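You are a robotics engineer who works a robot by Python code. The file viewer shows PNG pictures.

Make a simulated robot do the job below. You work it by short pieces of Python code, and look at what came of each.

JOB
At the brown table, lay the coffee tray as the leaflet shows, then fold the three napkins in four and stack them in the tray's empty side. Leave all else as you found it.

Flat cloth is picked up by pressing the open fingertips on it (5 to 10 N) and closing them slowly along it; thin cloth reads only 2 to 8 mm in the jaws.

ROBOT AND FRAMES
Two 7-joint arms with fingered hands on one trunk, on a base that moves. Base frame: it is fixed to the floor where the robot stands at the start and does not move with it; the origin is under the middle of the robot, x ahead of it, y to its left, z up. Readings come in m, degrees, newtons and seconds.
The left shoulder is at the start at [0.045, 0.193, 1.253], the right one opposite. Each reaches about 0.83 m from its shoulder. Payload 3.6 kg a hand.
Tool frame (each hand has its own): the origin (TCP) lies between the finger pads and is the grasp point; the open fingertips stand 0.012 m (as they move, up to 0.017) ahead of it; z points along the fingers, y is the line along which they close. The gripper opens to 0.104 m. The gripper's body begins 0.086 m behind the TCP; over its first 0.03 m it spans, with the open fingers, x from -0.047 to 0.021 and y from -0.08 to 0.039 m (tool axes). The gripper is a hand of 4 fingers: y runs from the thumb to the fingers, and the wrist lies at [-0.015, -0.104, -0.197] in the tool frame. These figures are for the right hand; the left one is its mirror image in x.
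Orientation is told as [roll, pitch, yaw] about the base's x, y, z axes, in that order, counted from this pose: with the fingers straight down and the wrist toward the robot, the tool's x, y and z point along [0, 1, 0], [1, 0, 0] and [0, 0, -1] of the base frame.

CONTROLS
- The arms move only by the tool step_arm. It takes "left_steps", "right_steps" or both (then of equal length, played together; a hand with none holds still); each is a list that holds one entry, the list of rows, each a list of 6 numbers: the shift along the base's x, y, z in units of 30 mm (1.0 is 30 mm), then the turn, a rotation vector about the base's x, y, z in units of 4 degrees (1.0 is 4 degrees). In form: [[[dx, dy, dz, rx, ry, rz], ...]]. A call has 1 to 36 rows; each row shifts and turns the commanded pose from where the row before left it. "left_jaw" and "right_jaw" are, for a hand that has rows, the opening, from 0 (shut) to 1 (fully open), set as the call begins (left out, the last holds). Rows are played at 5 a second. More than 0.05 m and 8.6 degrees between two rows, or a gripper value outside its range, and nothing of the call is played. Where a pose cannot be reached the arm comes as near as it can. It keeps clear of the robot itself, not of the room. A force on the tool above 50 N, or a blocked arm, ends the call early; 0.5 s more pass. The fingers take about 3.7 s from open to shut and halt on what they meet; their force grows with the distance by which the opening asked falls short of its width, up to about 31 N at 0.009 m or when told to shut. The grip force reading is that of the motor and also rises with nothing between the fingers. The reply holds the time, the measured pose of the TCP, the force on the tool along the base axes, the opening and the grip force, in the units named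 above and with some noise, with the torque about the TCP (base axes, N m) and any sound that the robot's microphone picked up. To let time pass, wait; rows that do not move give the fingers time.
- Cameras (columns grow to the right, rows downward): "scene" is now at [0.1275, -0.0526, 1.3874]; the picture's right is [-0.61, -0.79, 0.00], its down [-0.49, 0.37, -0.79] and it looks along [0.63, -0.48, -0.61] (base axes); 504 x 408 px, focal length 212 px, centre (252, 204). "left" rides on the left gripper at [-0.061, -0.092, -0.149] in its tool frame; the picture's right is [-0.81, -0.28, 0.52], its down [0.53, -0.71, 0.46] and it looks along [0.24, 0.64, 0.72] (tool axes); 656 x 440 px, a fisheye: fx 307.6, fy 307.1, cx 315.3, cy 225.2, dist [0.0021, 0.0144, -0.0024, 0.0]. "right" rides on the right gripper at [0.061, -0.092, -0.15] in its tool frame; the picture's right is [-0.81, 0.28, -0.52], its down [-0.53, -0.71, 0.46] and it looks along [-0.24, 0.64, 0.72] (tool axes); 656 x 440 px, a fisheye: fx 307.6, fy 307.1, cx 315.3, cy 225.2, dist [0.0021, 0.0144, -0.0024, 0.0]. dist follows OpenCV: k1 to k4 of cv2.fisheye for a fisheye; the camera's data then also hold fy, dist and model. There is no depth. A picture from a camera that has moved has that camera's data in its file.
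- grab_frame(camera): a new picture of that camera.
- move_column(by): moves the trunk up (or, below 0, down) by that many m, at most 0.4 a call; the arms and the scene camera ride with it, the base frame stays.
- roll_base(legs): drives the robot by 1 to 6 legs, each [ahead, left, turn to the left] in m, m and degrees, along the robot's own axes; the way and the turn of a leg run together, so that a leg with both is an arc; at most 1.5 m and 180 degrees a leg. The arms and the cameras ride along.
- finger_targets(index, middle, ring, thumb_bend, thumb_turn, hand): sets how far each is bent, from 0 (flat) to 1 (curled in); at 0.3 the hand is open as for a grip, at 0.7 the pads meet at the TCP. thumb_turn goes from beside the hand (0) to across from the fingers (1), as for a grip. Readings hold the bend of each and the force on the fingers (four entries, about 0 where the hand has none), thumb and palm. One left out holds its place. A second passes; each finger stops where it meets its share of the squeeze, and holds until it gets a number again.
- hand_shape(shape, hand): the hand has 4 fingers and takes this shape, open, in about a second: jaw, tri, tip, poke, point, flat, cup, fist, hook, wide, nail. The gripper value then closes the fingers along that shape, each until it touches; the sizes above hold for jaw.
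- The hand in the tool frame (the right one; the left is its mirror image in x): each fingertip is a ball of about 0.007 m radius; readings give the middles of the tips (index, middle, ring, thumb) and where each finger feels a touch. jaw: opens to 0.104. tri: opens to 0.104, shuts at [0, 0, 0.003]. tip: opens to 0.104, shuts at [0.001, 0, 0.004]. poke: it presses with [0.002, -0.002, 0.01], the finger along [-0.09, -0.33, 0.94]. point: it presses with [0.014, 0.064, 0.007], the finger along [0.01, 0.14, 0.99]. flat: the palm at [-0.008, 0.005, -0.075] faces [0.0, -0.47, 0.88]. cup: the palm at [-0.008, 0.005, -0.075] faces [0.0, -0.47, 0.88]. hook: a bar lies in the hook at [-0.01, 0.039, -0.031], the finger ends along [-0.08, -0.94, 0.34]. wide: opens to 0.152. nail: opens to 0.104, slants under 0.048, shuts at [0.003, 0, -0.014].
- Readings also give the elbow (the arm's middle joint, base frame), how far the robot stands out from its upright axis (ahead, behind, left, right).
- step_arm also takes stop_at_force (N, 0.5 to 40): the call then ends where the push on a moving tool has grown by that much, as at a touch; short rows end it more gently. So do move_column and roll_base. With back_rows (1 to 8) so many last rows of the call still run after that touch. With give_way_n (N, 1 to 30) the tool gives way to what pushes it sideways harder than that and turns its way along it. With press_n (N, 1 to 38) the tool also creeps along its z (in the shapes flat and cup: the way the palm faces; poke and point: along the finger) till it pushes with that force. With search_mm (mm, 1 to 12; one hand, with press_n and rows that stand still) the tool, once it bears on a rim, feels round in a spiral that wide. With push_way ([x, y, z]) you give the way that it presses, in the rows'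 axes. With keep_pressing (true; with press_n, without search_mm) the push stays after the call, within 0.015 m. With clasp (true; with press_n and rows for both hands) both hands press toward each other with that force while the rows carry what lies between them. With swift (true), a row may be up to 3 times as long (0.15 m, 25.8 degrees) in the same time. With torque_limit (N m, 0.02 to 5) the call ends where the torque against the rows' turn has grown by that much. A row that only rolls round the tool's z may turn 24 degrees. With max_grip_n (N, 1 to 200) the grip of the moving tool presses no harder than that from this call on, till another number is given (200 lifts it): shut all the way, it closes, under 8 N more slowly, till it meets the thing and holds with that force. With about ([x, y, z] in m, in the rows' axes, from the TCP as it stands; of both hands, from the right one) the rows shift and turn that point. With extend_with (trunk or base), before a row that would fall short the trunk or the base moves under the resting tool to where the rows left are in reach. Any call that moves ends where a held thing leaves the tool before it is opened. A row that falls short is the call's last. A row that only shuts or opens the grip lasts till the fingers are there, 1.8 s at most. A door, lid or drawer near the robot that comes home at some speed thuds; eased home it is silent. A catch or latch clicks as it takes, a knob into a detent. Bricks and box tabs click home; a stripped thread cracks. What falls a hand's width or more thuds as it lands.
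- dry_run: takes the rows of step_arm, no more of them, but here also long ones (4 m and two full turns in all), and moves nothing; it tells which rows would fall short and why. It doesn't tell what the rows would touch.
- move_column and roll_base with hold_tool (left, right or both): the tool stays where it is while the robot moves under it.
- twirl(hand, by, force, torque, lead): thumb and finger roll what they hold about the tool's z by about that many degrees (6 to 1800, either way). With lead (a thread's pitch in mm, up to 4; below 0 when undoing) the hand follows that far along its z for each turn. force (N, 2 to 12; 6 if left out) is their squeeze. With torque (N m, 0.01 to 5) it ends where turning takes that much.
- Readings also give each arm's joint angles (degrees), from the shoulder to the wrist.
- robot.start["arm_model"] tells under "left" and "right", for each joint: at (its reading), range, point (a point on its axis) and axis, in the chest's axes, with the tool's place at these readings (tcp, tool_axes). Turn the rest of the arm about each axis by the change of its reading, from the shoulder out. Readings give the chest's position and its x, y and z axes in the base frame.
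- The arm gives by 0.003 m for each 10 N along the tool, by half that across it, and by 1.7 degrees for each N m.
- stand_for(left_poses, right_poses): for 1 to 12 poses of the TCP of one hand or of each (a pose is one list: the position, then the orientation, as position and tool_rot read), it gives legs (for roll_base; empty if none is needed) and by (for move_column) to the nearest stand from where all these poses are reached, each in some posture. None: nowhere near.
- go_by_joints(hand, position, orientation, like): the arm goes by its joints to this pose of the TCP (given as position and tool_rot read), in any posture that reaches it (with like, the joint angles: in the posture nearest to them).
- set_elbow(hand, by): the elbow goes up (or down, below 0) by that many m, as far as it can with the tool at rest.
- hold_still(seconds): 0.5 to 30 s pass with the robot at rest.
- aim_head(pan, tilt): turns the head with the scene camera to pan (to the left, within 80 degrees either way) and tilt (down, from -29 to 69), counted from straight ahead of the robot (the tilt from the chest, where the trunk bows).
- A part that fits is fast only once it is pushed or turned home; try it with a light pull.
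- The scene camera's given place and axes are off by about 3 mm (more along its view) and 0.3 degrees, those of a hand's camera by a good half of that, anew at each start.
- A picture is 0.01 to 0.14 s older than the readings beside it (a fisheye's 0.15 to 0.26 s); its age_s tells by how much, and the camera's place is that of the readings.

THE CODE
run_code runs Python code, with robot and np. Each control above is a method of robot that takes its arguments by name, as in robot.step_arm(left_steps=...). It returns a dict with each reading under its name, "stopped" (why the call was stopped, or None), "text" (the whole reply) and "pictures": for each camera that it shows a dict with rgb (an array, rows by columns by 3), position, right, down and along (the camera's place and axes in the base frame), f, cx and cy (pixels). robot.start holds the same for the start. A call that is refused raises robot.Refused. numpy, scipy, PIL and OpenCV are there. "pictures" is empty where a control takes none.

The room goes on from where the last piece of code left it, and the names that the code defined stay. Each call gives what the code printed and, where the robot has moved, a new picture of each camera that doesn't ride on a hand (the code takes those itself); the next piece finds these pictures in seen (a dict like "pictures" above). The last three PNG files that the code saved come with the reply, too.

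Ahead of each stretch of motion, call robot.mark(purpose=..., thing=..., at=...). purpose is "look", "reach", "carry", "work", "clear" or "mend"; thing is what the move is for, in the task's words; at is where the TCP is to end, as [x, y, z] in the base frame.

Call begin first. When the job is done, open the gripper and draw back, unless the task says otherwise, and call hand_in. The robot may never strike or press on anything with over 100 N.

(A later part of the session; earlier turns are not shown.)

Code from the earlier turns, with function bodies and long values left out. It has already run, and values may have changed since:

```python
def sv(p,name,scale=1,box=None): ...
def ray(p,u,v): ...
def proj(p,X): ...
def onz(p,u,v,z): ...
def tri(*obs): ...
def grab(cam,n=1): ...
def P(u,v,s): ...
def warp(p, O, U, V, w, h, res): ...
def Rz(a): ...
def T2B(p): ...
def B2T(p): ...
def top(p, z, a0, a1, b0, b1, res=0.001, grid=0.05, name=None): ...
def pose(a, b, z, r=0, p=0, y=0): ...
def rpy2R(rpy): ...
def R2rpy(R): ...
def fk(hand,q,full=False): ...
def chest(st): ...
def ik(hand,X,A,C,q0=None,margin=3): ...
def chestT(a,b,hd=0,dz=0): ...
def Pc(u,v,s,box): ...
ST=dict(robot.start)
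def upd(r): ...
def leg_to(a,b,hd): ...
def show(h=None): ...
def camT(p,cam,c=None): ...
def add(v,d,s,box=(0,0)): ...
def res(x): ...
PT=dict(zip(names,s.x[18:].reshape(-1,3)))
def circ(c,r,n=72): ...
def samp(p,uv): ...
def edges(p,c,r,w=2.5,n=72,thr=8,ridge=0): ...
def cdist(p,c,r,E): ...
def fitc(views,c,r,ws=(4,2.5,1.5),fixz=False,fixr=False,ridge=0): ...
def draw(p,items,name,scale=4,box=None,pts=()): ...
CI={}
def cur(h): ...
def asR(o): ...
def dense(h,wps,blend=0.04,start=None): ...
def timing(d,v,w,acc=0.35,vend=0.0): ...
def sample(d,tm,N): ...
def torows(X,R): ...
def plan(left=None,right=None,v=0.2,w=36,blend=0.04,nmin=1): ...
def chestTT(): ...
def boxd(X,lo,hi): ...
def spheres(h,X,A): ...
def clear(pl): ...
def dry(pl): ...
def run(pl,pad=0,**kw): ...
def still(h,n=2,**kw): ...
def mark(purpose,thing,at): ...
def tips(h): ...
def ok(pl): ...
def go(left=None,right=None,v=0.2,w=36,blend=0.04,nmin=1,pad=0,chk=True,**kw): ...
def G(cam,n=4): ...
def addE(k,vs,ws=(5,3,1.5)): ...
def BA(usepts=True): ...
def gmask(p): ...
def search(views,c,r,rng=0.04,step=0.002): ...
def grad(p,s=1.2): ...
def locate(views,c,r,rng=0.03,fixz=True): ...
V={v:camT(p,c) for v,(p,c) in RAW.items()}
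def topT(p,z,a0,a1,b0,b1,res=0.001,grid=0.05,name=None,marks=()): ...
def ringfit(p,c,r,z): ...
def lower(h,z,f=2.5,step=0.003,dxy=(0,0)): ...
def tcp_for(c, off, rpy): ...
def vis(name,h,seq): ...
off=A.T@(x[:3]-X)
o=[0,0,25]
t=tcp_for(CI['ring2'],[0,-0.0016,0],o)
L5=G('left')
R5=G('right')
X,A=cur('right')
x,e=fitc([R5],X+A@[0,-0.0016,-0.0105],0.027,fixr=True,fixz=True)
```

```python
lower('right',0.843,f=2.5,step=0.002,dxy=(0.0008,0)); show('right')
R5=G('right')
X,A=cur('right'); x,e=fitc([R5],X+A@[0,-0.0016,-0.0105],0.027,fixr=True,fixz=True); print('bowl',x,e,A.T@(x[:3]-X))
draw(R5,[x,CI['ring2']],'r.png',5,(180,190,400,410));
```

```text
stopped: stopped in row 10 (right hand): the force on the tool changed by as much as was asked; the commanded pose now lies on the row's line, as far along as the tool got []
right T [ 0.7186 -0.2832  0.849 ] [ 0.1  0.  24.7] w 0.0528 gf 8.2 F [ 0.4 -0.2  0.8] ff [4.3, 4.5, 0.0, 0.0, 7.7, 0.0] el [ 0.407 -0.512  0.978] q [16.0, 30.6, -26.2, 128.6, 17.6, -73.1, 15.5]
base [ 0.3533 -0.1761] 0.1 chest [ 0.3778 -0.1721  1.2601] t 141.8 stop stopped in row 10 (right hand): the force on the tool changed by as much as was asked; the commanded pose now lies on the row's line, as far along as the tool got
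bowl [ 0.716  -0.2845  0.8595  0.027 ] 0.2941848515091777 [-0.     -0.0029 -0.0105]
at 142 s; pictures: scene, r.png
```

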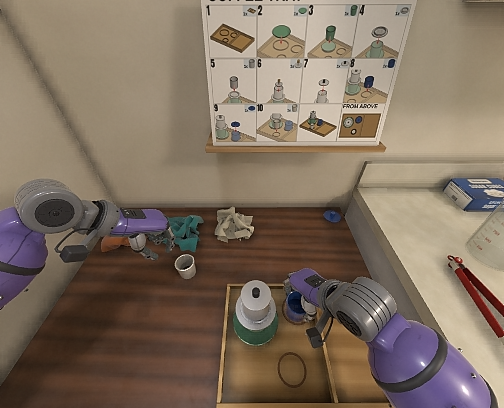

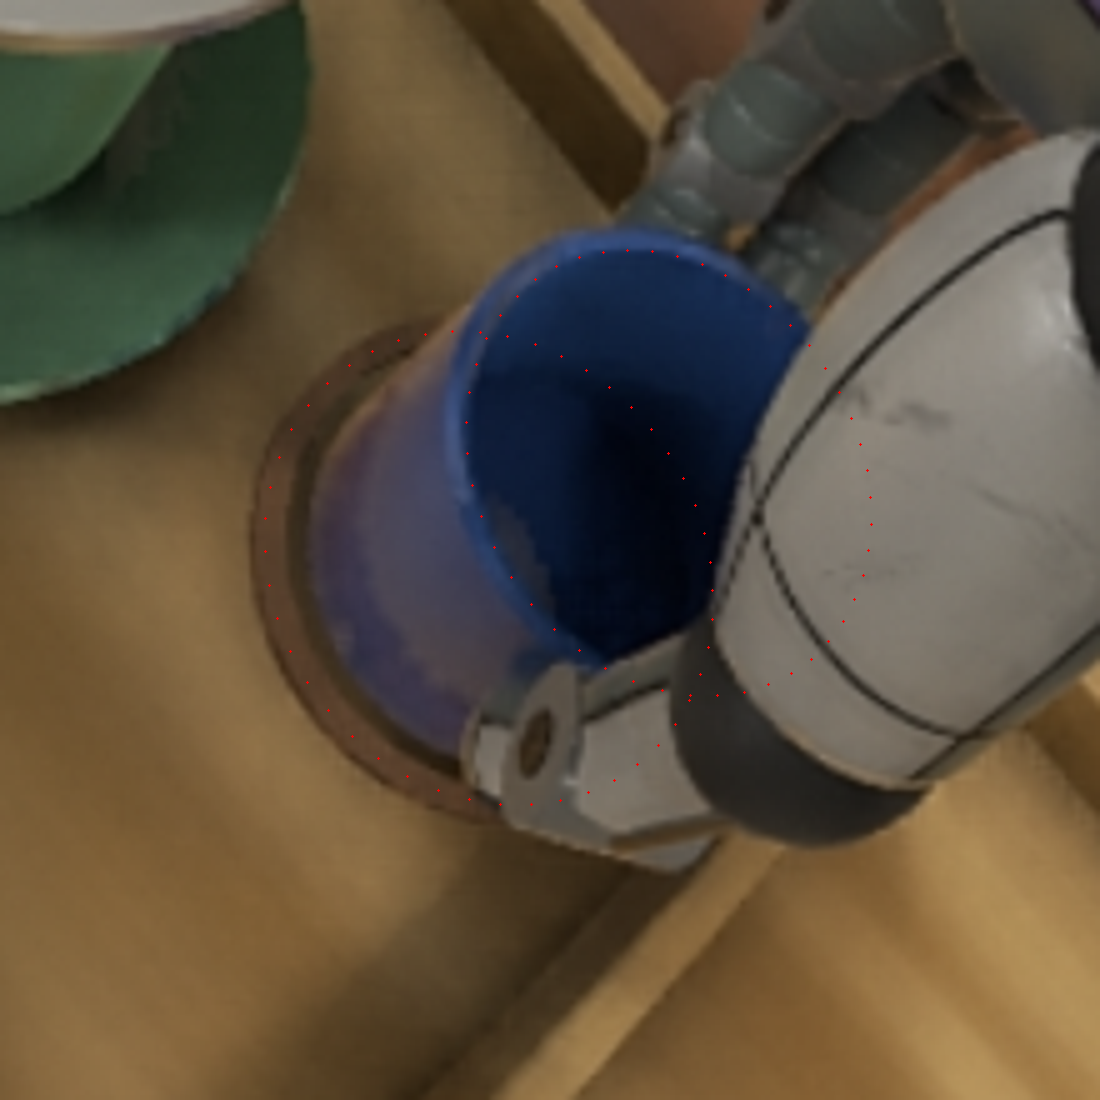

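```python
mark('clear','blue bowl',[0.72,-0.285,0.89])
still('right',3,right_jaw=0.74)
o=[0,-9,-15]
mark('reach','blue lid',[1.060,-0.4723,0.827])
go(right=[([0.7186,-0.2835,0.895],None,0.02),([0.86,-0.39,0.90],[0,-5,0]),([1.0,-0.455,0.865],o)],v=0.2,right_jaw=0.5)
upd(robot.hand_shape(shape='tip',hand='right'))
go(right=[([1.03,-0.465,0.86],o),([1.059,-0.4723,0.850],o)],v=0.07,pad=3,right_jaw=0.33)
show('right')
L5=G('left');R5=G('right');S5=G('scene')
x,e=fitc([R5],CI['blid'][:3],0.0312,fixr=True,fixz=True); print('blid',x,e)
x2,e=fitc([S5],[0.7172,-0.2835,0.8595],0.027,fixr=True,fixz=True); print('bowl',x2,e)
draw(R5,[x],'r.png',2,pts=tips('right')); draw(S5,[x2],'a.png',8,(215,260,345,390));
```

```text
['left_mean force: [0.22, -0.13, -0.2]', 'right_mean force: [0.3, -0.15, 0.39]', "right joints allow a turn about the tool's z of: [60.0, -230.0]"] None
right 13 rows; near: {'counter': (0.044, 13)}
hands apart 0.238
["right joints allow a turn about the tool's z of: [80.0, -70.0]"]
right 6 rows; near: {'shelf': (0.024, 6), 'wall': (0.001, 6), 'counter': (0.027, 6)}
hands apart 0.323
['left_mean force: [0.25, -0.12, -0.31]', 'right_mean force: [0.31, -0.34, -0.06]', "right joints allow a turn about the tool's z of: [30.0, -30.0]"]
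right T [ 1.0585 -0.4722  0.8503] [ -0.2  -9.  -14.9] w 0.0342 gf 0.0 F [ 0.3 -0.2  0. ] ff [0.0, 0.0, 0.0, 0.0, 0.0, 0.0] el [ 0.64  -0.437  1.069] q [66.6, 14.7, -16.1, 41.8, 6.6, -43.3, 21.0]
base [ 0.3533 -0.1761] 0.1 chest [ 0.378  -0.1721  1.2601] t 149.3 stop None
blid [ 1.0592 -0.4711  0.8114  0.0312] 0.32005330166934987
bowl [ 0.7158 -0.2836  0.8595  0.027 ] 0.19498450761009456
at 149 s; pictures: scene, r.png, a.png
```

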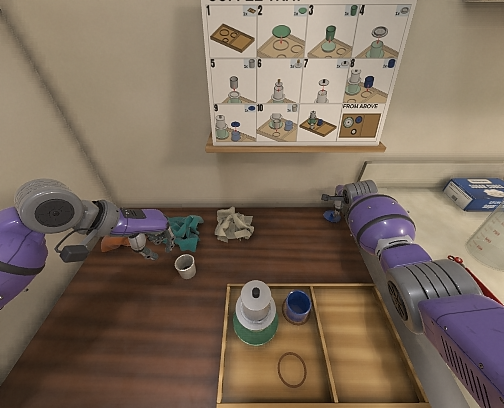

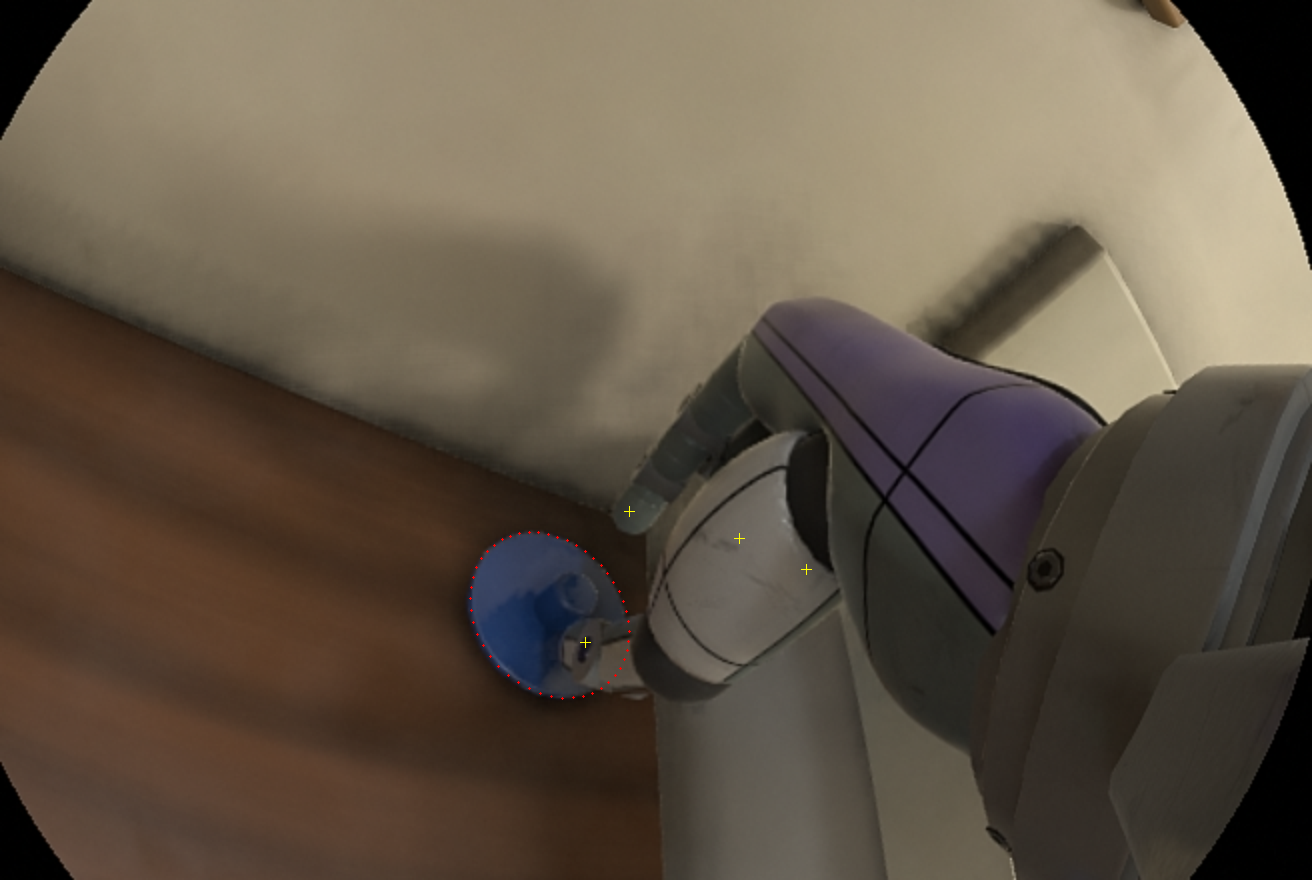

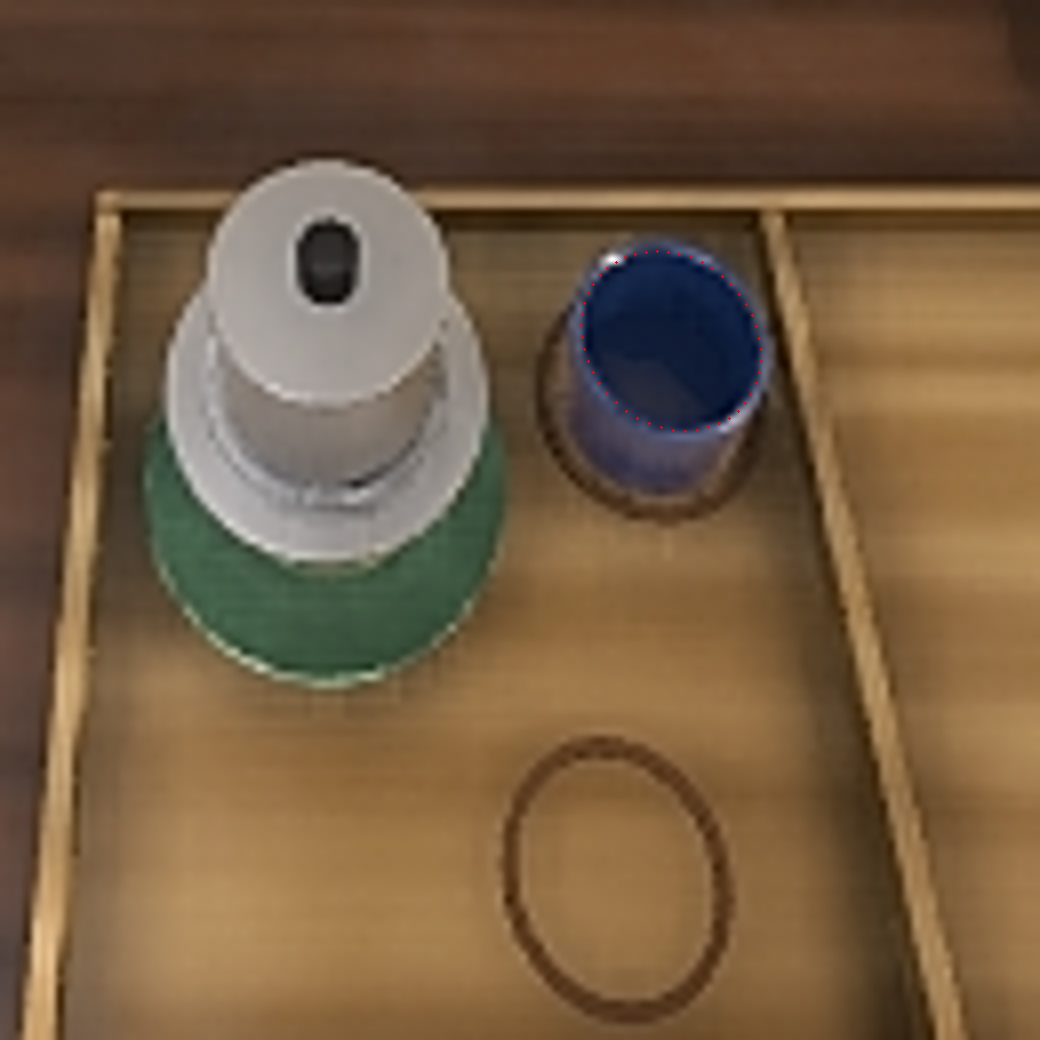

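```python
go(right=[([1.060,-0.4718,0.8272],[0,-9,-15])],v=0.06,right_jaw=0.27)
still('right',5,right_jaw=0.0,max_grip_n=7); show('right')
R5=G('right'); X,A=cur('right'); x,e=fitc([R5],CI['blid'][:3],0.0312,fixr=True,fixz=True); off=A.T@(x[:3]-X); print(x,e,off)
assert ST['right_width']>0.006 and ST['right_finger_force']>4
o=[0,-9,15]; t=tcp_for([0.7163,-0.2838],off,o)
mark('carry','blue lid',[*t,0.877])
go(right=[([1.055,-0.47,0.85],[0,-9,-15],0.012),([0.95,-0.43,0.88],[0,-9,-8]),([0.79,-0.32,0.905],[0,-9,10]),([*t,0.908],o,0.012),([*t,0.893],o)],v=0.16,pad=2)
show('right')
R5=G('right');S5=G('scene')
X,A=cur('right'); x,e=fitc([R5],X+A@off,0.0312,fixr=True,fixz=True); print('lid',x,e,A.T@(x[:3]-X))
draw(R5,[x,np.array([0.7163,-0.2838,0.8595,0.030])],'r.png',5,(180,190,400,410));
```

```text
right 3 rows; near: {'shelf': (0.024, 0), 'wall': (-0.0, 3), 'counter': (0.027, 2)}
hands apart 0.357
["right joints allow a turn about the tool's z of: [20.0, -10.0]"]
['left_mean force: [0.25, -0.08, -0.33]', 'right_mean force: [0.4, -0.14, 0.13]', 'right_touch: [[0.0012, 0.0057, 0.0039], -, -, [0.0, -0.0099, 0.0048]]', "right joints allow a turn about the tool's z of: [20.0, -10.0]"] None
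right T [ 1.0598 -0.4714  0.827 ] [  0.3  -8.9 -15.1] w 0.0116 gf 6.5 F [ 0.5 -0.   0. ] ff [6.3, 0.0, 0.0, 0.0, 6.4, 0.0] el [ 0.647 -0.429  1.077] q [68.6, 13.2, -16.2, 33.1, 6.5, -36.9, 20.6]
base [ 0.3533 -0.1761] 0.1 chest [ 0.378  -0.1721  1.2601] t 152.5 stop None
[ 1.056  -0.47    0.8114  0.0312] 0.19853180572605345 [ 0.0003 -0.0063  0.0148]
right 16 rows; near: {'shelf': (0.029, 2), 'wall': (0.0, 0), 'counter': (0.027, 0)}
hands apart 0.245
['left_mean force: [-0.07, -0.22, -0.2]', 'right_mean force: [0.45, -0.23, -0.46]', 'right_touch: [[0.0015, 0.0057, 0.0038], -, -, [0.0007, -0.0104, 0.0038]]', "right joints allow a turn about the tool's z of: [40.0, -290.0]"]
right T [ 0.7204 -0.2837  0.8931] [-0.3 -9.  15.2] w 0.0107 gf 6.8 F [ 0.4  0.1 -0.4] ff [6.5, 0.0, 0.1, 0.0, 6.5, 0.0] el [ 0.38  -0.499  0.971] q [10.5, 27.7, -23.9, 137.8, 4.7, -73.4, 23.5]
base [ 0.3533 -0.1761] 0.1 chest [ 0.3779 -0.1721  1.2604] t 156.2 stop None
lid [ 0.7155 -0.2837  0.8775  0.0312] 0.3076886593130893 [ 0.0014 -0.0071  0.0146]
at 156 s; pictures: scene, r.png
```

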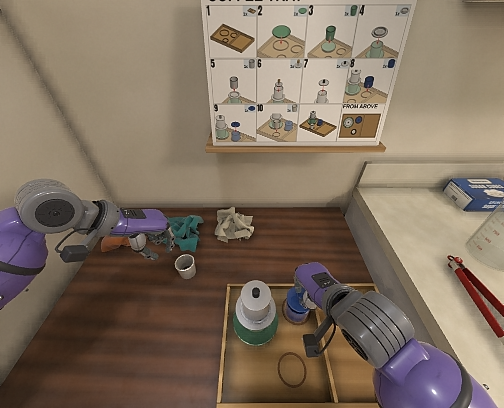

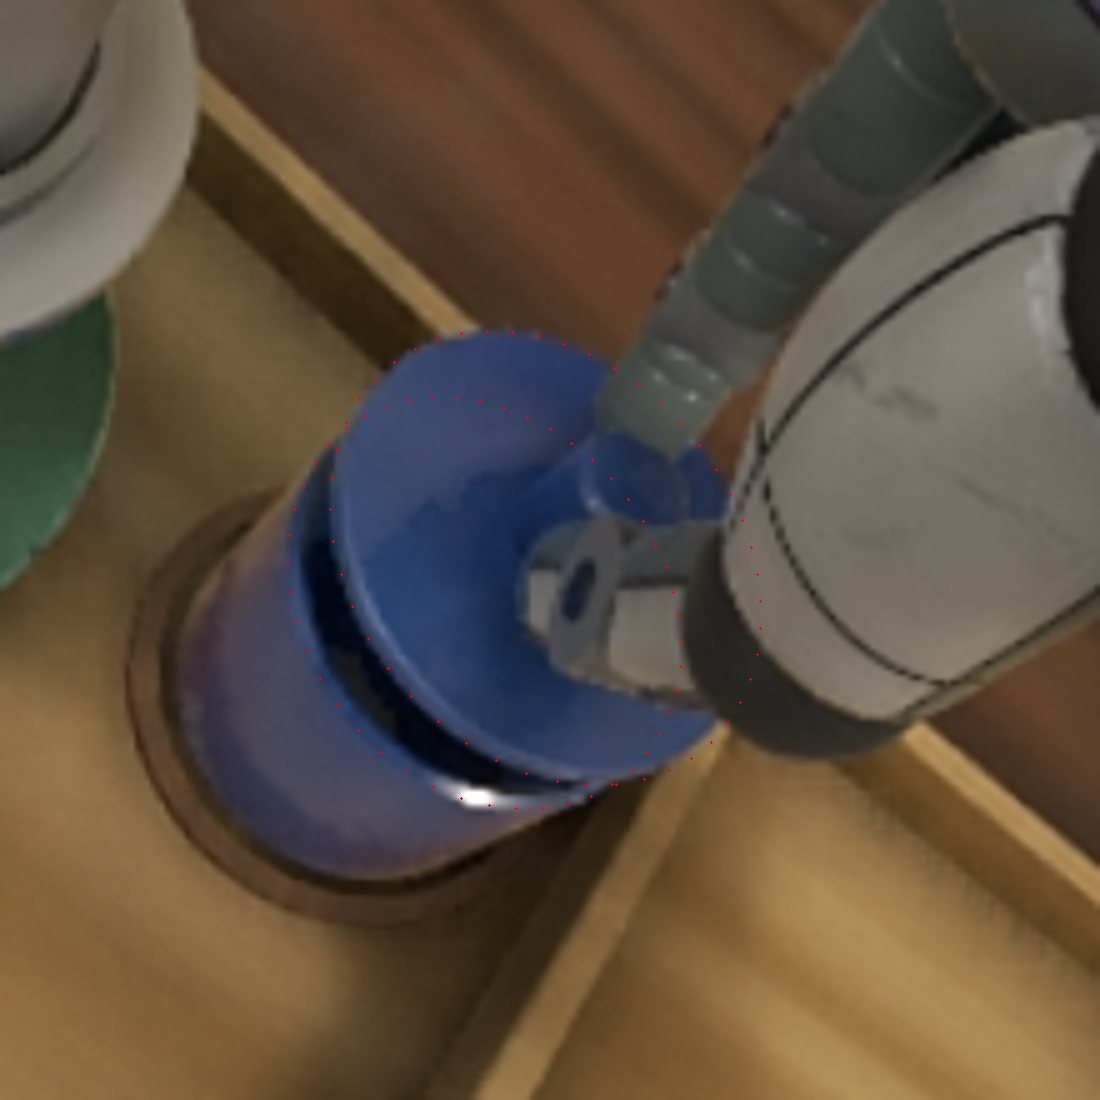

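```python
lower('right',0.870,f=2,step=0.002,dxy=(0.0004,0)); show('right')
R5=G('right')
X,A=cur('right'); x,e=fitc([R5],X+A@off,0.0312,fixr=True,fixz=True); print('lid',x,e,A.T@(x[:3]-X))
draw(R5,[x],'r.png',5,(180,190,400,410));
```

```text
stopped: stopped in row 11 (right hand): the force on the tool changed by as much as was asked; the commanded pose now lies on the row's line, as far along as the tool got []
right T [ 0.7208 -0.2837  0.8766] [-0.2 -9.  15.2] w 0.011 gf 7.7 F [0.4 0.1 1. ] ff [6.5, 0.0, 0.0, 0.1, 6.6, 0.0] el [ 0.374 -0.499  0.971] q [9.1, 27.6, -24.3, 135.3, 3.6, -69.8, 23.5]
base [ 0.3533 -0.1761] 0.1 chest [ 0.3776 -0.1721  1.2604] t 158.9 stop stopped in row 11 (right hand): the force on the tool changed by as much as was asked; the commanded pose now lies on the row's line, as far along as the tool got
lid [ 0.7177 -0.2845  0.861   0.0312] 0.4109877344181636 [ 0.0001 -0.0057  0.0149]
at 159 s; pictures: scene, r.png
```

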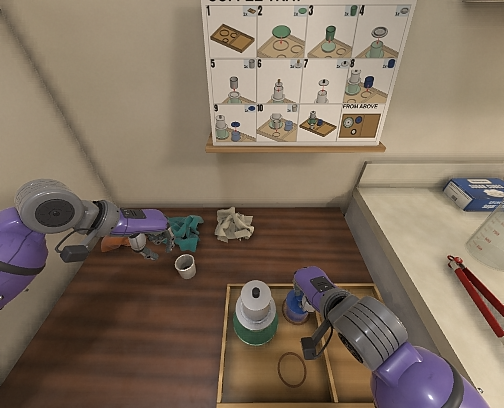

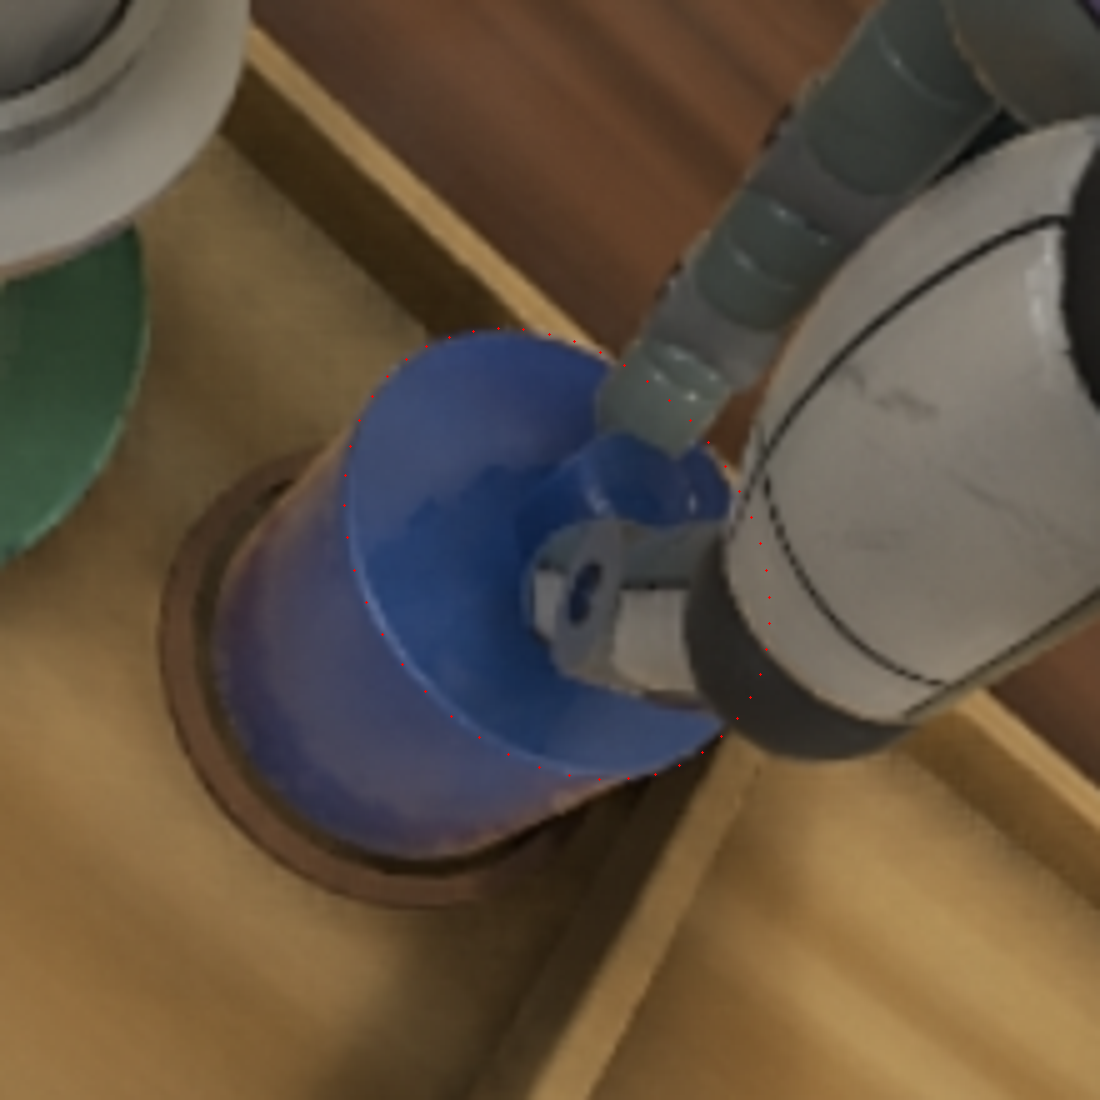

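```python
mark('clear','blue lid',[0.77,-0.43,0.97])
still('right',3,right_jaw=0.33)
upd(robot.hand_shape(shape='tri',hand='left'))
mark('reach','white jug',[0.826,0.022,0.846])
go(right=[([0.723,-0.285,0.905],[0,-7,15],0.012),([0.77,-0.43,0.97],[0,0,45])],left=[([0.826,0.022,0.93],[0,0,-50]),([0.826,0.022,0.888],[0,0,-50])],v=0.18,pad=2,left_jaw=0.75)
show()
L5=G('left');R5=G('right');S5=G('scene')
x,e=fitc([L5,S5,V['L1'],V['L4']],PT['white'],0.026); print('white',x,e); CI['white']=x
draw(L5,[x],'l.png',2,pts=tips('left')); draw(R5,[x,CI['ring3']],'r.png',2)
for yw,z,a in [(-85,0.892,0.59),(-75,0.892,0.59),(-95,0.892,0.59)]:
    o=[0,0,yw]
    vis((yw,z,a),'left',[([0.826,0.022,0.846],[0,0,-50]),([0.82,0.02,0.89],[0,0,-52]),([0.65,-0.02,z],o),([a,-0.13,z],o),([0.593,-0.2567,z],o),([0.593,-0.2567,0.853],o)])
```

```text
['left_mean force: [0.02, -0.06, -0.19]', 'right_mean force: [0.39, -0.11, 0.35]', "right joints allow a turn about the tool's z of: [40.0, -290.0]"] None
left 9 rows; near: {}
right 9 rows; near: {}
hands apart 0.244
['left_mean force: [-0.1, -0.39, -0.13]', 'right_mean force: [0.37, -0.17, 0.04]', "left joints allow a turn about the tool's z of: [160.0, -150.0]", "right joints allow a turn about the tool's z of: [80.0, -180.0]"]
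left T [0.8262 0.0219 0.8878] [ -0.2  -0.1 -50. ] w 0.08 gf 0.0 F [-0.1 -0.6 -0.4] ff [0.0, 0.1, 0.0, 0.0, 0.0, 0.0] el [0.509 0.231 1.05 ] q [41.3, 44.8, -27.1, 102.8, 64.0, -66.1, -22.9]
right T [ 0.7698 -0.4297  0.9701] [ 0.5 -0.2 44.8] w 0.0342 gf 0.2 F [0.4 0.1 0. ] ff [0.1, 0.0, 0.0, 0.0, 0.0, 0.0] el [ 0.451 -0.622  1.083] q [27.7, 55.8, -5.0, 118.8, 72.5, -74.1, -16.5]
base [ 0.3533 -0.1761] 0.1 chest [ 0.3777 -0.172   1.2604] t 164.1 stop None
white [0.8267 0.0228 0.8592 0.0267] 0.26432294607697343
left 17 rows; near: {}
hands apart 0.17
(-85, 0.892, 0.59) True
left 16 rows; near: {}
hands apart 0.168
(-75, 0.892, 0.59) True
left 18 rows; near: {}
hands apart 0.172
(-95, 0.892, 0.59) True
at 164 s; pictures: scene, l.png, r.png
```

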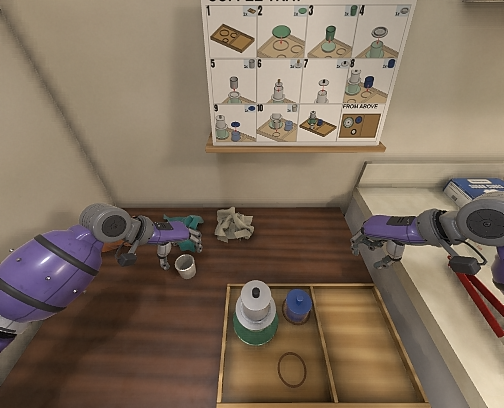

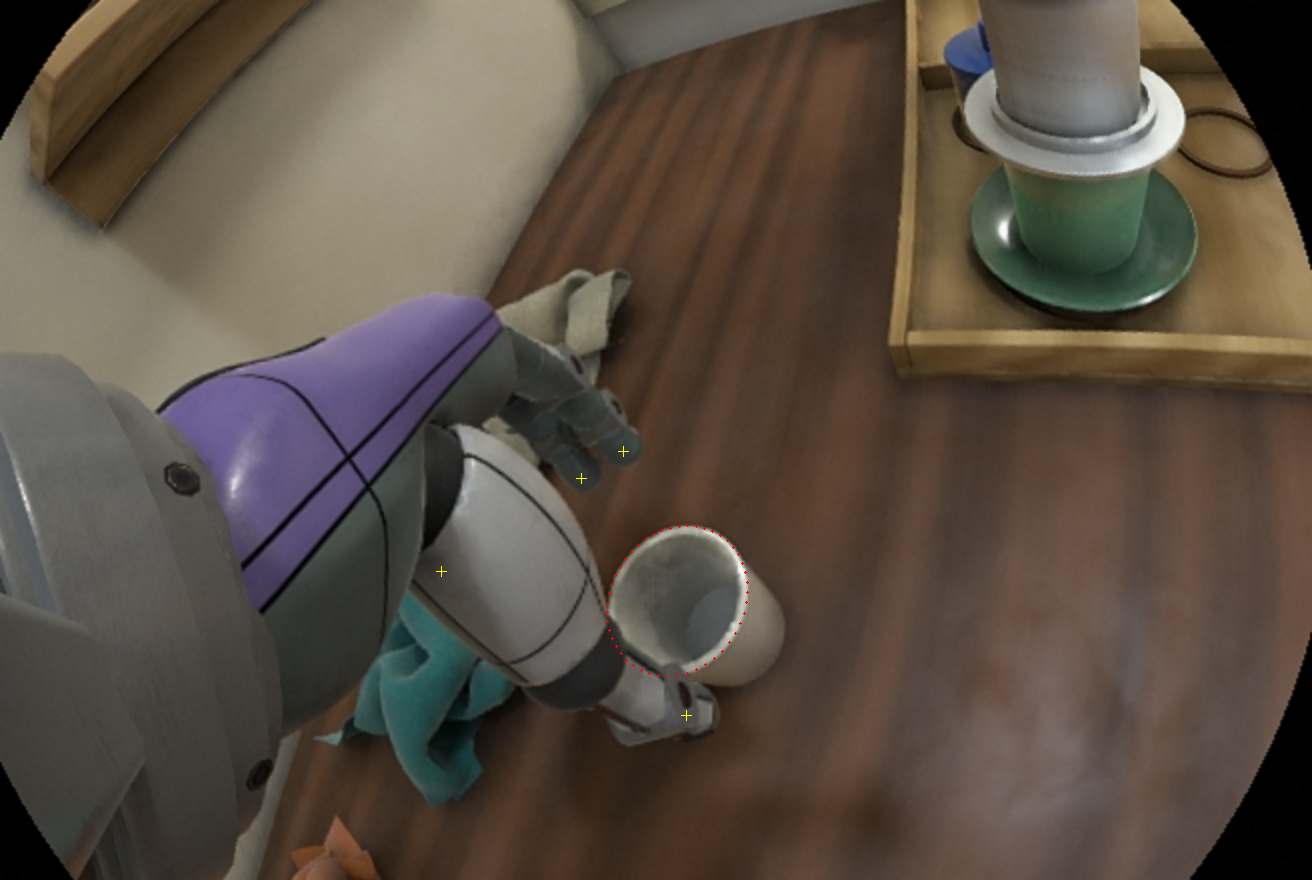

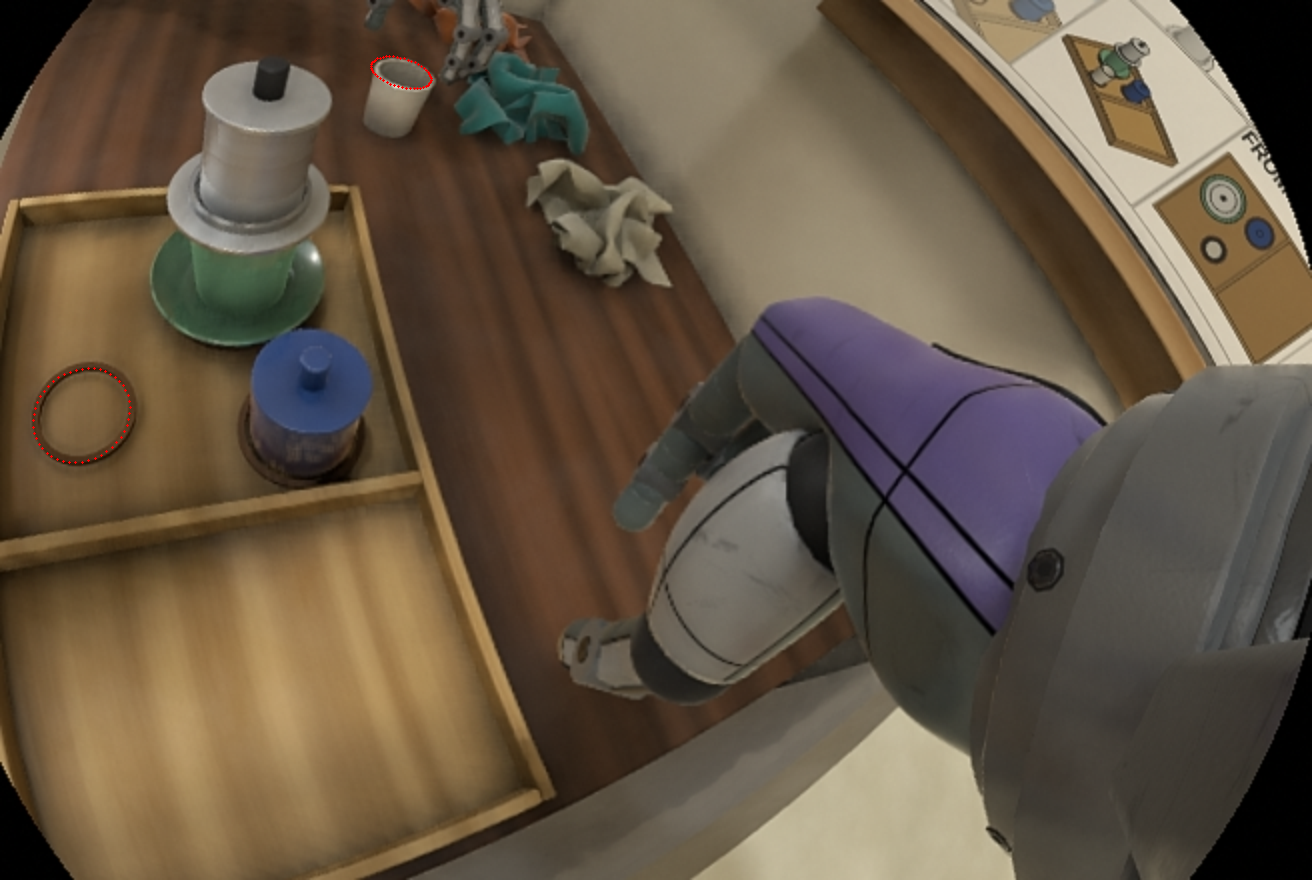

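```python
def cyl(X,c,r,z0,z1):
    return np.hypot(max(0,np.hypot(X[0]-c[0],X[1]-c[1])-r),max(0,z0-X[2],X[2]-z1))
CYL=[((0.692,-0.178),0.047,0.88,0.895),((0.692,-0.178),0.033,0.80,0.955),((0.692,-0.178),0.009,0.80,0.972),((0.690,-0.179),0.057,0.80,0.826),((0.717,-0.284),0.032,0.80,0.864),((0.717,-0.284),0.009,0.80,0.882)]
def fine(h,X,A,w=0.05):
    s=1 if h=='right' else -1; y=w/2+0.007
    L=[([0.008,y,0.003],0.008),([-0.028,y,0.003],0.008),([0.008,0.038+y*0.4,-0.03],0.013),([-0.012,0.038+y*0.4,-0.03],0.013),([-0.032,0.038+y*0.4,-0.03],0.013),([0.008,0.04,-0.072],0.016),([-0.032,0.04,-0.072],0.016),
       ([0,-y,0.002],0.009),([0,-y-0.011,-0.02],0.013),([0,-0.035-y*0.2,-0.07],0.022),([-0.012,-0.005,-0.105],0.036),([-0.015,-0.06,-0.14],0.045),([-0.015,-0.104,-0.197],0.064),([0.065,-0.097,-0.16],0.028)]
    return [(X+A@(np.array(p)*[s,1,1]),r) for p,r in L]
def stackclear(pl,w=0.05):
    for h,(X,R) in pl.items():
        d=[min(cyl(c,*cy)-r for c,r in fine(h,X[i],R[i].as_matrix(),w) for cy in CYL) for i in range(len(X))]
        print(h,'clear of set',round(min(d),3),'at row',int(np.argmin(d)))
go(left=[([0.8267,0.0226,0.847],[0,0,-50])],v=0.08,left_jaw=0.68)
still('left',5,left_jaw=0.3,max_grip_n=7); show('left')
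L5=G('left'); X,A=cur('left'); x,e=fitc([L5],CI['white'][:3],0.0267,fixr=True,fixz=True); off=A.T@(x[:3]-X); print(x,e,off)
o=[0,0,-75]; t=tcp_for(CI['ring3'],[0,-0.0015,0],o)
path=[([0.82,0.02,0.89],[0,0,-50],0.025),([0.68,-0.01,0.895],[0,0,-58]),([0.587,-0.09,0.895],o),([0.587,-0.2,0.895],o),([*t,0.893],o,0.02),([*t,0.87],o)]
pl=plan(left=path,v=0.15); stackclear(pl); clear(pl); print(ok(pl))
```

```text
left 4 rows; near: {}
hands apart 0.349
["left joints allow a turn about the tool's z of: [160.0, -180.0]"]
['left_mean force: [0.18, 0.04, -0.21]', 'left_touch: [[-0.0077, 0.022, 0.0041], [0.0065, 0.0227, 0.0047], -, [0.0012, -0.0279, 0.003]]', 'right_mean force: [0.4, -0.15, 0.06]', "left joints allow a turn about the tool's z of: [160.0, -180.0]"] None
left T [0.8266 0.0224 0.8474] [  0.1   0.3 -50. ] w 0.0429 gf 7.3 F [ 0.3  0.  -0.2] ff [2.7, 4.2, 0.0, 0.0, 6.6, 0.0] el [0.504 0.221 1.039] q [39.2, 42.7, -28.7, 98.0, 62.2, -61.8, -26.7]
base [ 0.3533 -0.1761] 0.1 chest [ 0.3778 -0.1721  1.2604] t 167.2 stop None
[0.8278 0.0234 0.8592 0.0267] 0.2590298404634661 [ 0.0016 -0.0001 -0.0118]
left clear of set 0.015 at row 13
left 19 rows; near: {}
hands apart 0.166
True
at 167 s; pictures: scene
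```

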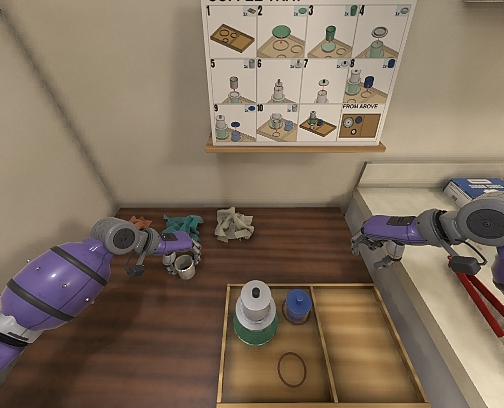

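```python
o=[0,0,-78]; t=tcp_for(CI['ring3'],[0.0003,-0.002,0],o)
path=[([0.82,0.02,0.89],[0,0,-50],0.025),([0.68,-0.01,0.895],[0,0,-58]),([0.583,-0.09,0.895],o),([0.583,-0.2,0.895],o),([*t,0.893],o,0.02),([*t,0.87],o)]
mark('carry','white jug',[*t,0.855])
go(left=path,v=0.14,pad=2); show('left')
L5=G('left');R5=G('right')
X,A=cur('left'); x,e=fitc([L5,R5],X+A@[0,-0.002,-0.0118],0.0267,fixr=True); print('white',x,e,A.T@(x[:3]-X))
bot=np.r_[x[:2],x[2]-0.058,0.0225]
draw(L5,[x,bot,CI['ring3']],'l.png',5,(240,190,460,410)); draw(R5,[x,bot,CI['ring3']],'r.png',6,(0,70,180,260));
```

```text
left 20 rows; near: {}
hands apart 0.167
['left_mean force: [-0.02, -0.51, -0.8]', 'left_touch: [[-0.0077, 0.02, 0.0044], [0.0082, 0.0217, 0.0032], -, [0.0002, -0.0278, 0.003]]', 'right_mean force: [0.29, -0.3, 0.1]', "left joints allow a turn about the tool's z of: [220.0, -40.0]"]
left T [ 0.5929 -0.2586  0.8699] [ -0.1  -0.4 -77.9] w 0.0441 gf 6.5 F [ 0.3 -0.4 -0.8] ff [2.7, 3.8, 0.0, 0.0, 6.7, 0.1] el [0.471 0.091 0.958] q [30.1, 17.5, -57.0, 127.8, 28.0, -80.7, -9.7]
base [ 0.3533 -0.1761] 0.1 chest [ 0.3779 -0.1721  1.2603] t 171.9 stop None
white [ 0.5936 -0.2557  0.88    0.0267] 0.5363064453163348 [ 0.0012 -0.0027 -0.0102]
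at 172 s; pictures: scene, l.png, r.png
```

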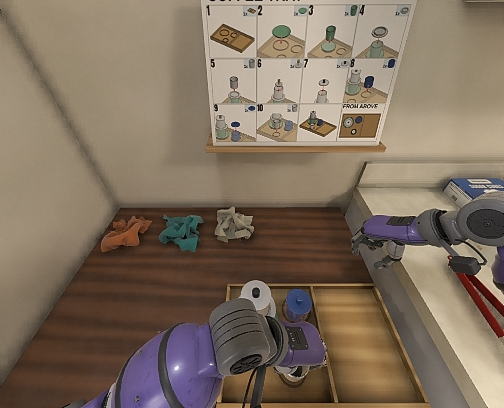

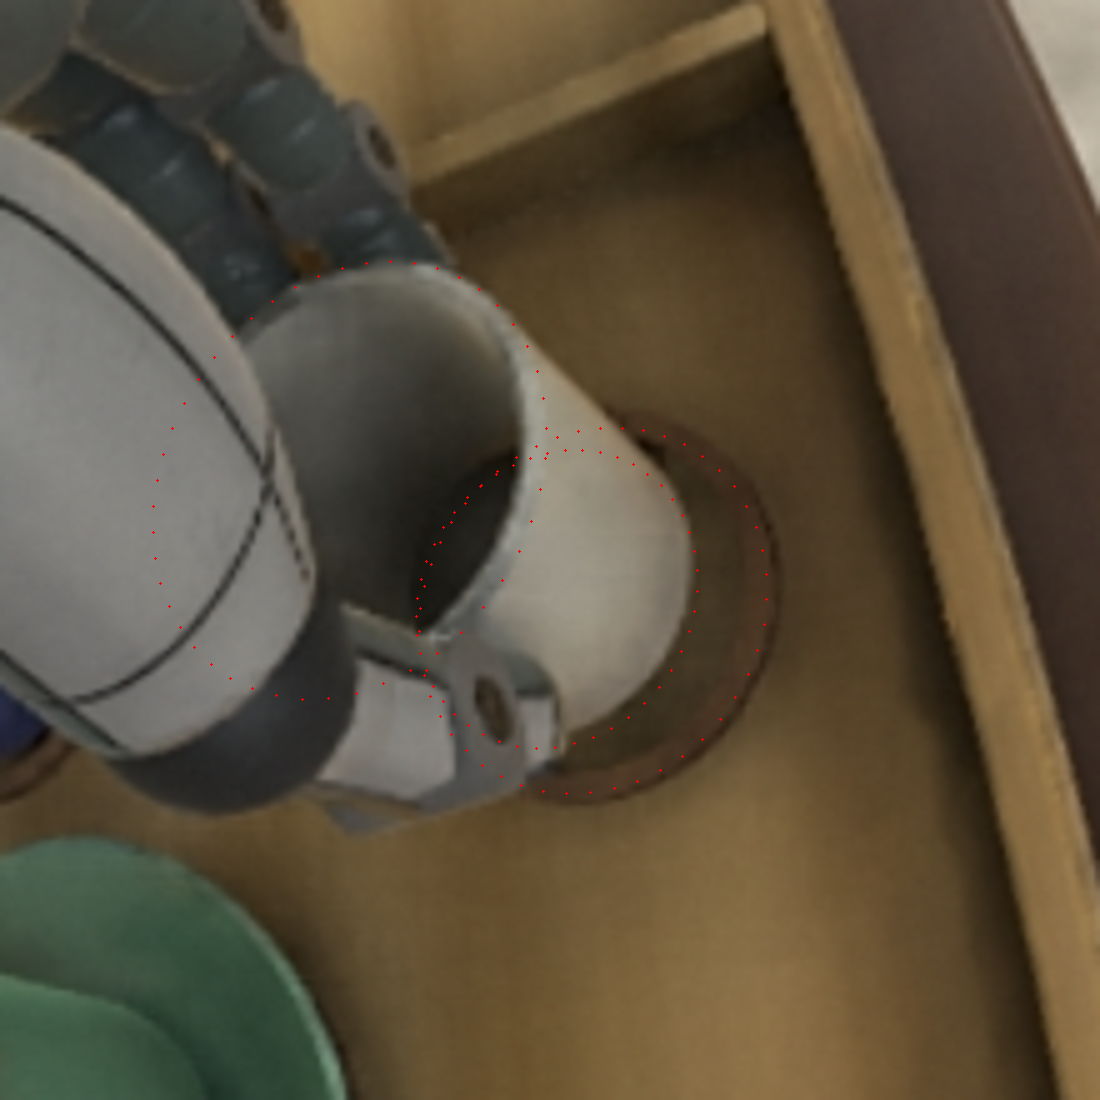

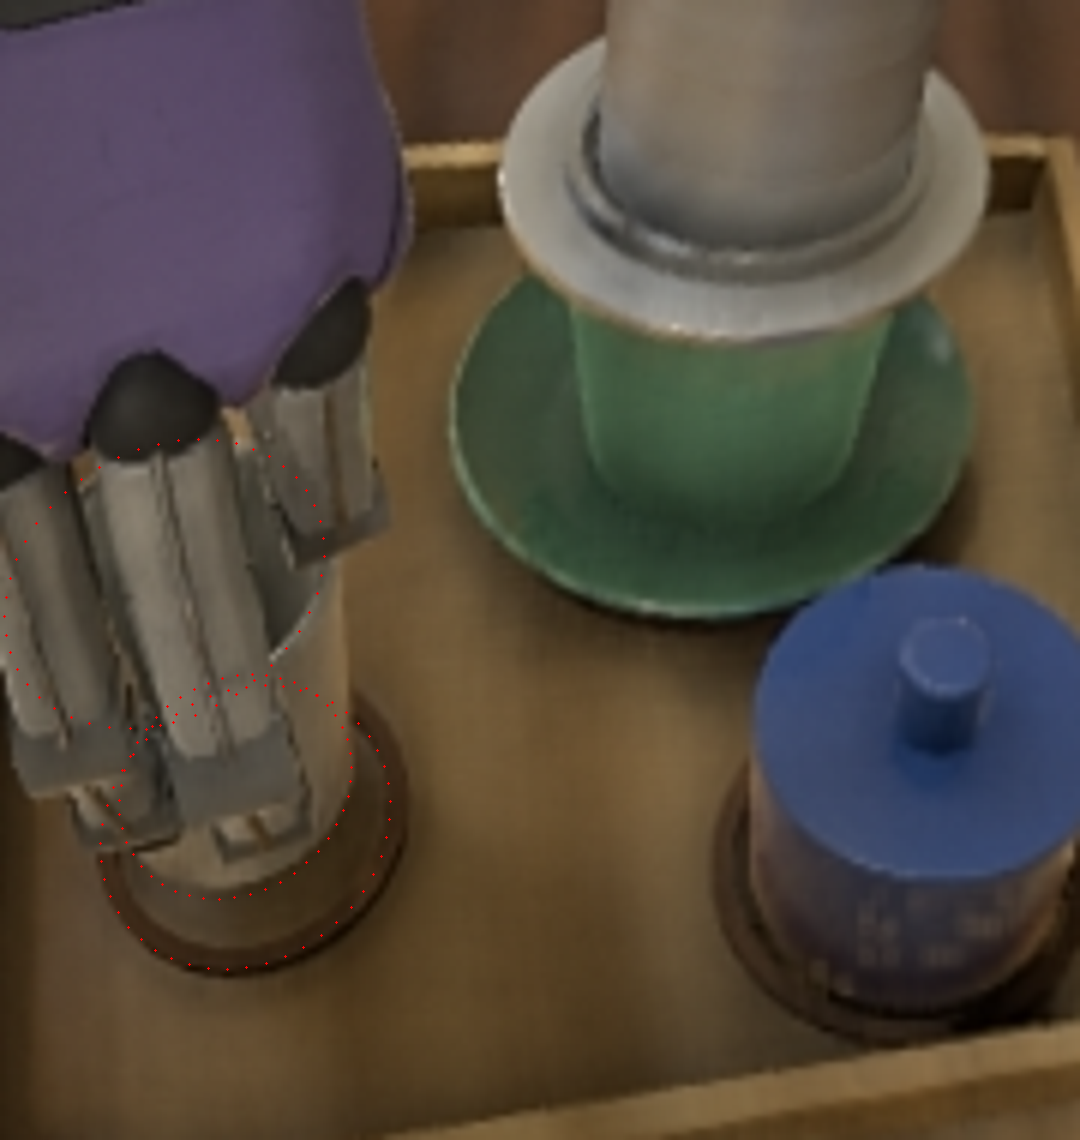

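```python
lower('left',0.849,f=2.5,step=0.002,dxy=(0,-0.0005)); show('left')
assert ST['stopped'] and abs(cur('left')[0][2]-0.8555)<0.0018
mark('clear','white jug',[0.59,-0.255,0.89])
still('left',3,left_jaw=0.66); show('left')
L5=G('left');R5=G('right');S5=G('scene')
draw(L5,[CI['ring3']],'l.png',5,(240,190,460,410)); draw(R5,[CI['ring3']],'r.png',6,(0,70,180,260));
```

```text
stopped: stopped in row 10 (left hand): the force on the tool changed by as much as was asked; the commanded pose now lies on the row's line, as far along as the tool got []
left T [ 0.5926 -0.2594  0.8548] [ -0.1  -0.4 -77.9] w 0.0441 gf 6.8 F [-0.2 -0.1  0.3] ff [2.3, 4.4, 0.0, 0.0, 7.1, 0.0] el [0.466 0.093 0.957] q [29.2, 18.0, -57.6, 125.7, 27.3, -77.8, -10.7]
base [ 0.3533 -0.1761] 0.1 chest [ 0.3777 -0.172   1.2603] t 174.5 stop stopped in row 10 (left hand): the force on the tool changed by as much as was asked; the commanded pose now lies on the row's line, as far along as the tool got
['left_mean force: [-0.21, -0.11, 0.34]', 'right_mean force: [0.34, -0.22, 0.14]', "left joints allow a turn about the tool's z of: [220.0, -40.0]"] None
left T [ 0.5927 -0.2594  0.8547] [ -0.1  -0.4 -77.9] w 0.0684 gf 0.0 F [ 0.1 -0.2  0.2] ff [0.1, 0.0, 0.0, 0.1, 0.0, 0.1] el [0.466 0.093 0.957] q [29.2, 18.0, -57.6, 125.7, 27.3, -77.7, -10.8]
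base [ 0.3533 -0.1761] 0.1 chest [ 0.3779 -0.1721  1.2603] t 176.0 stop None
at 176 s; pictures: scene, l.png, r.png
```

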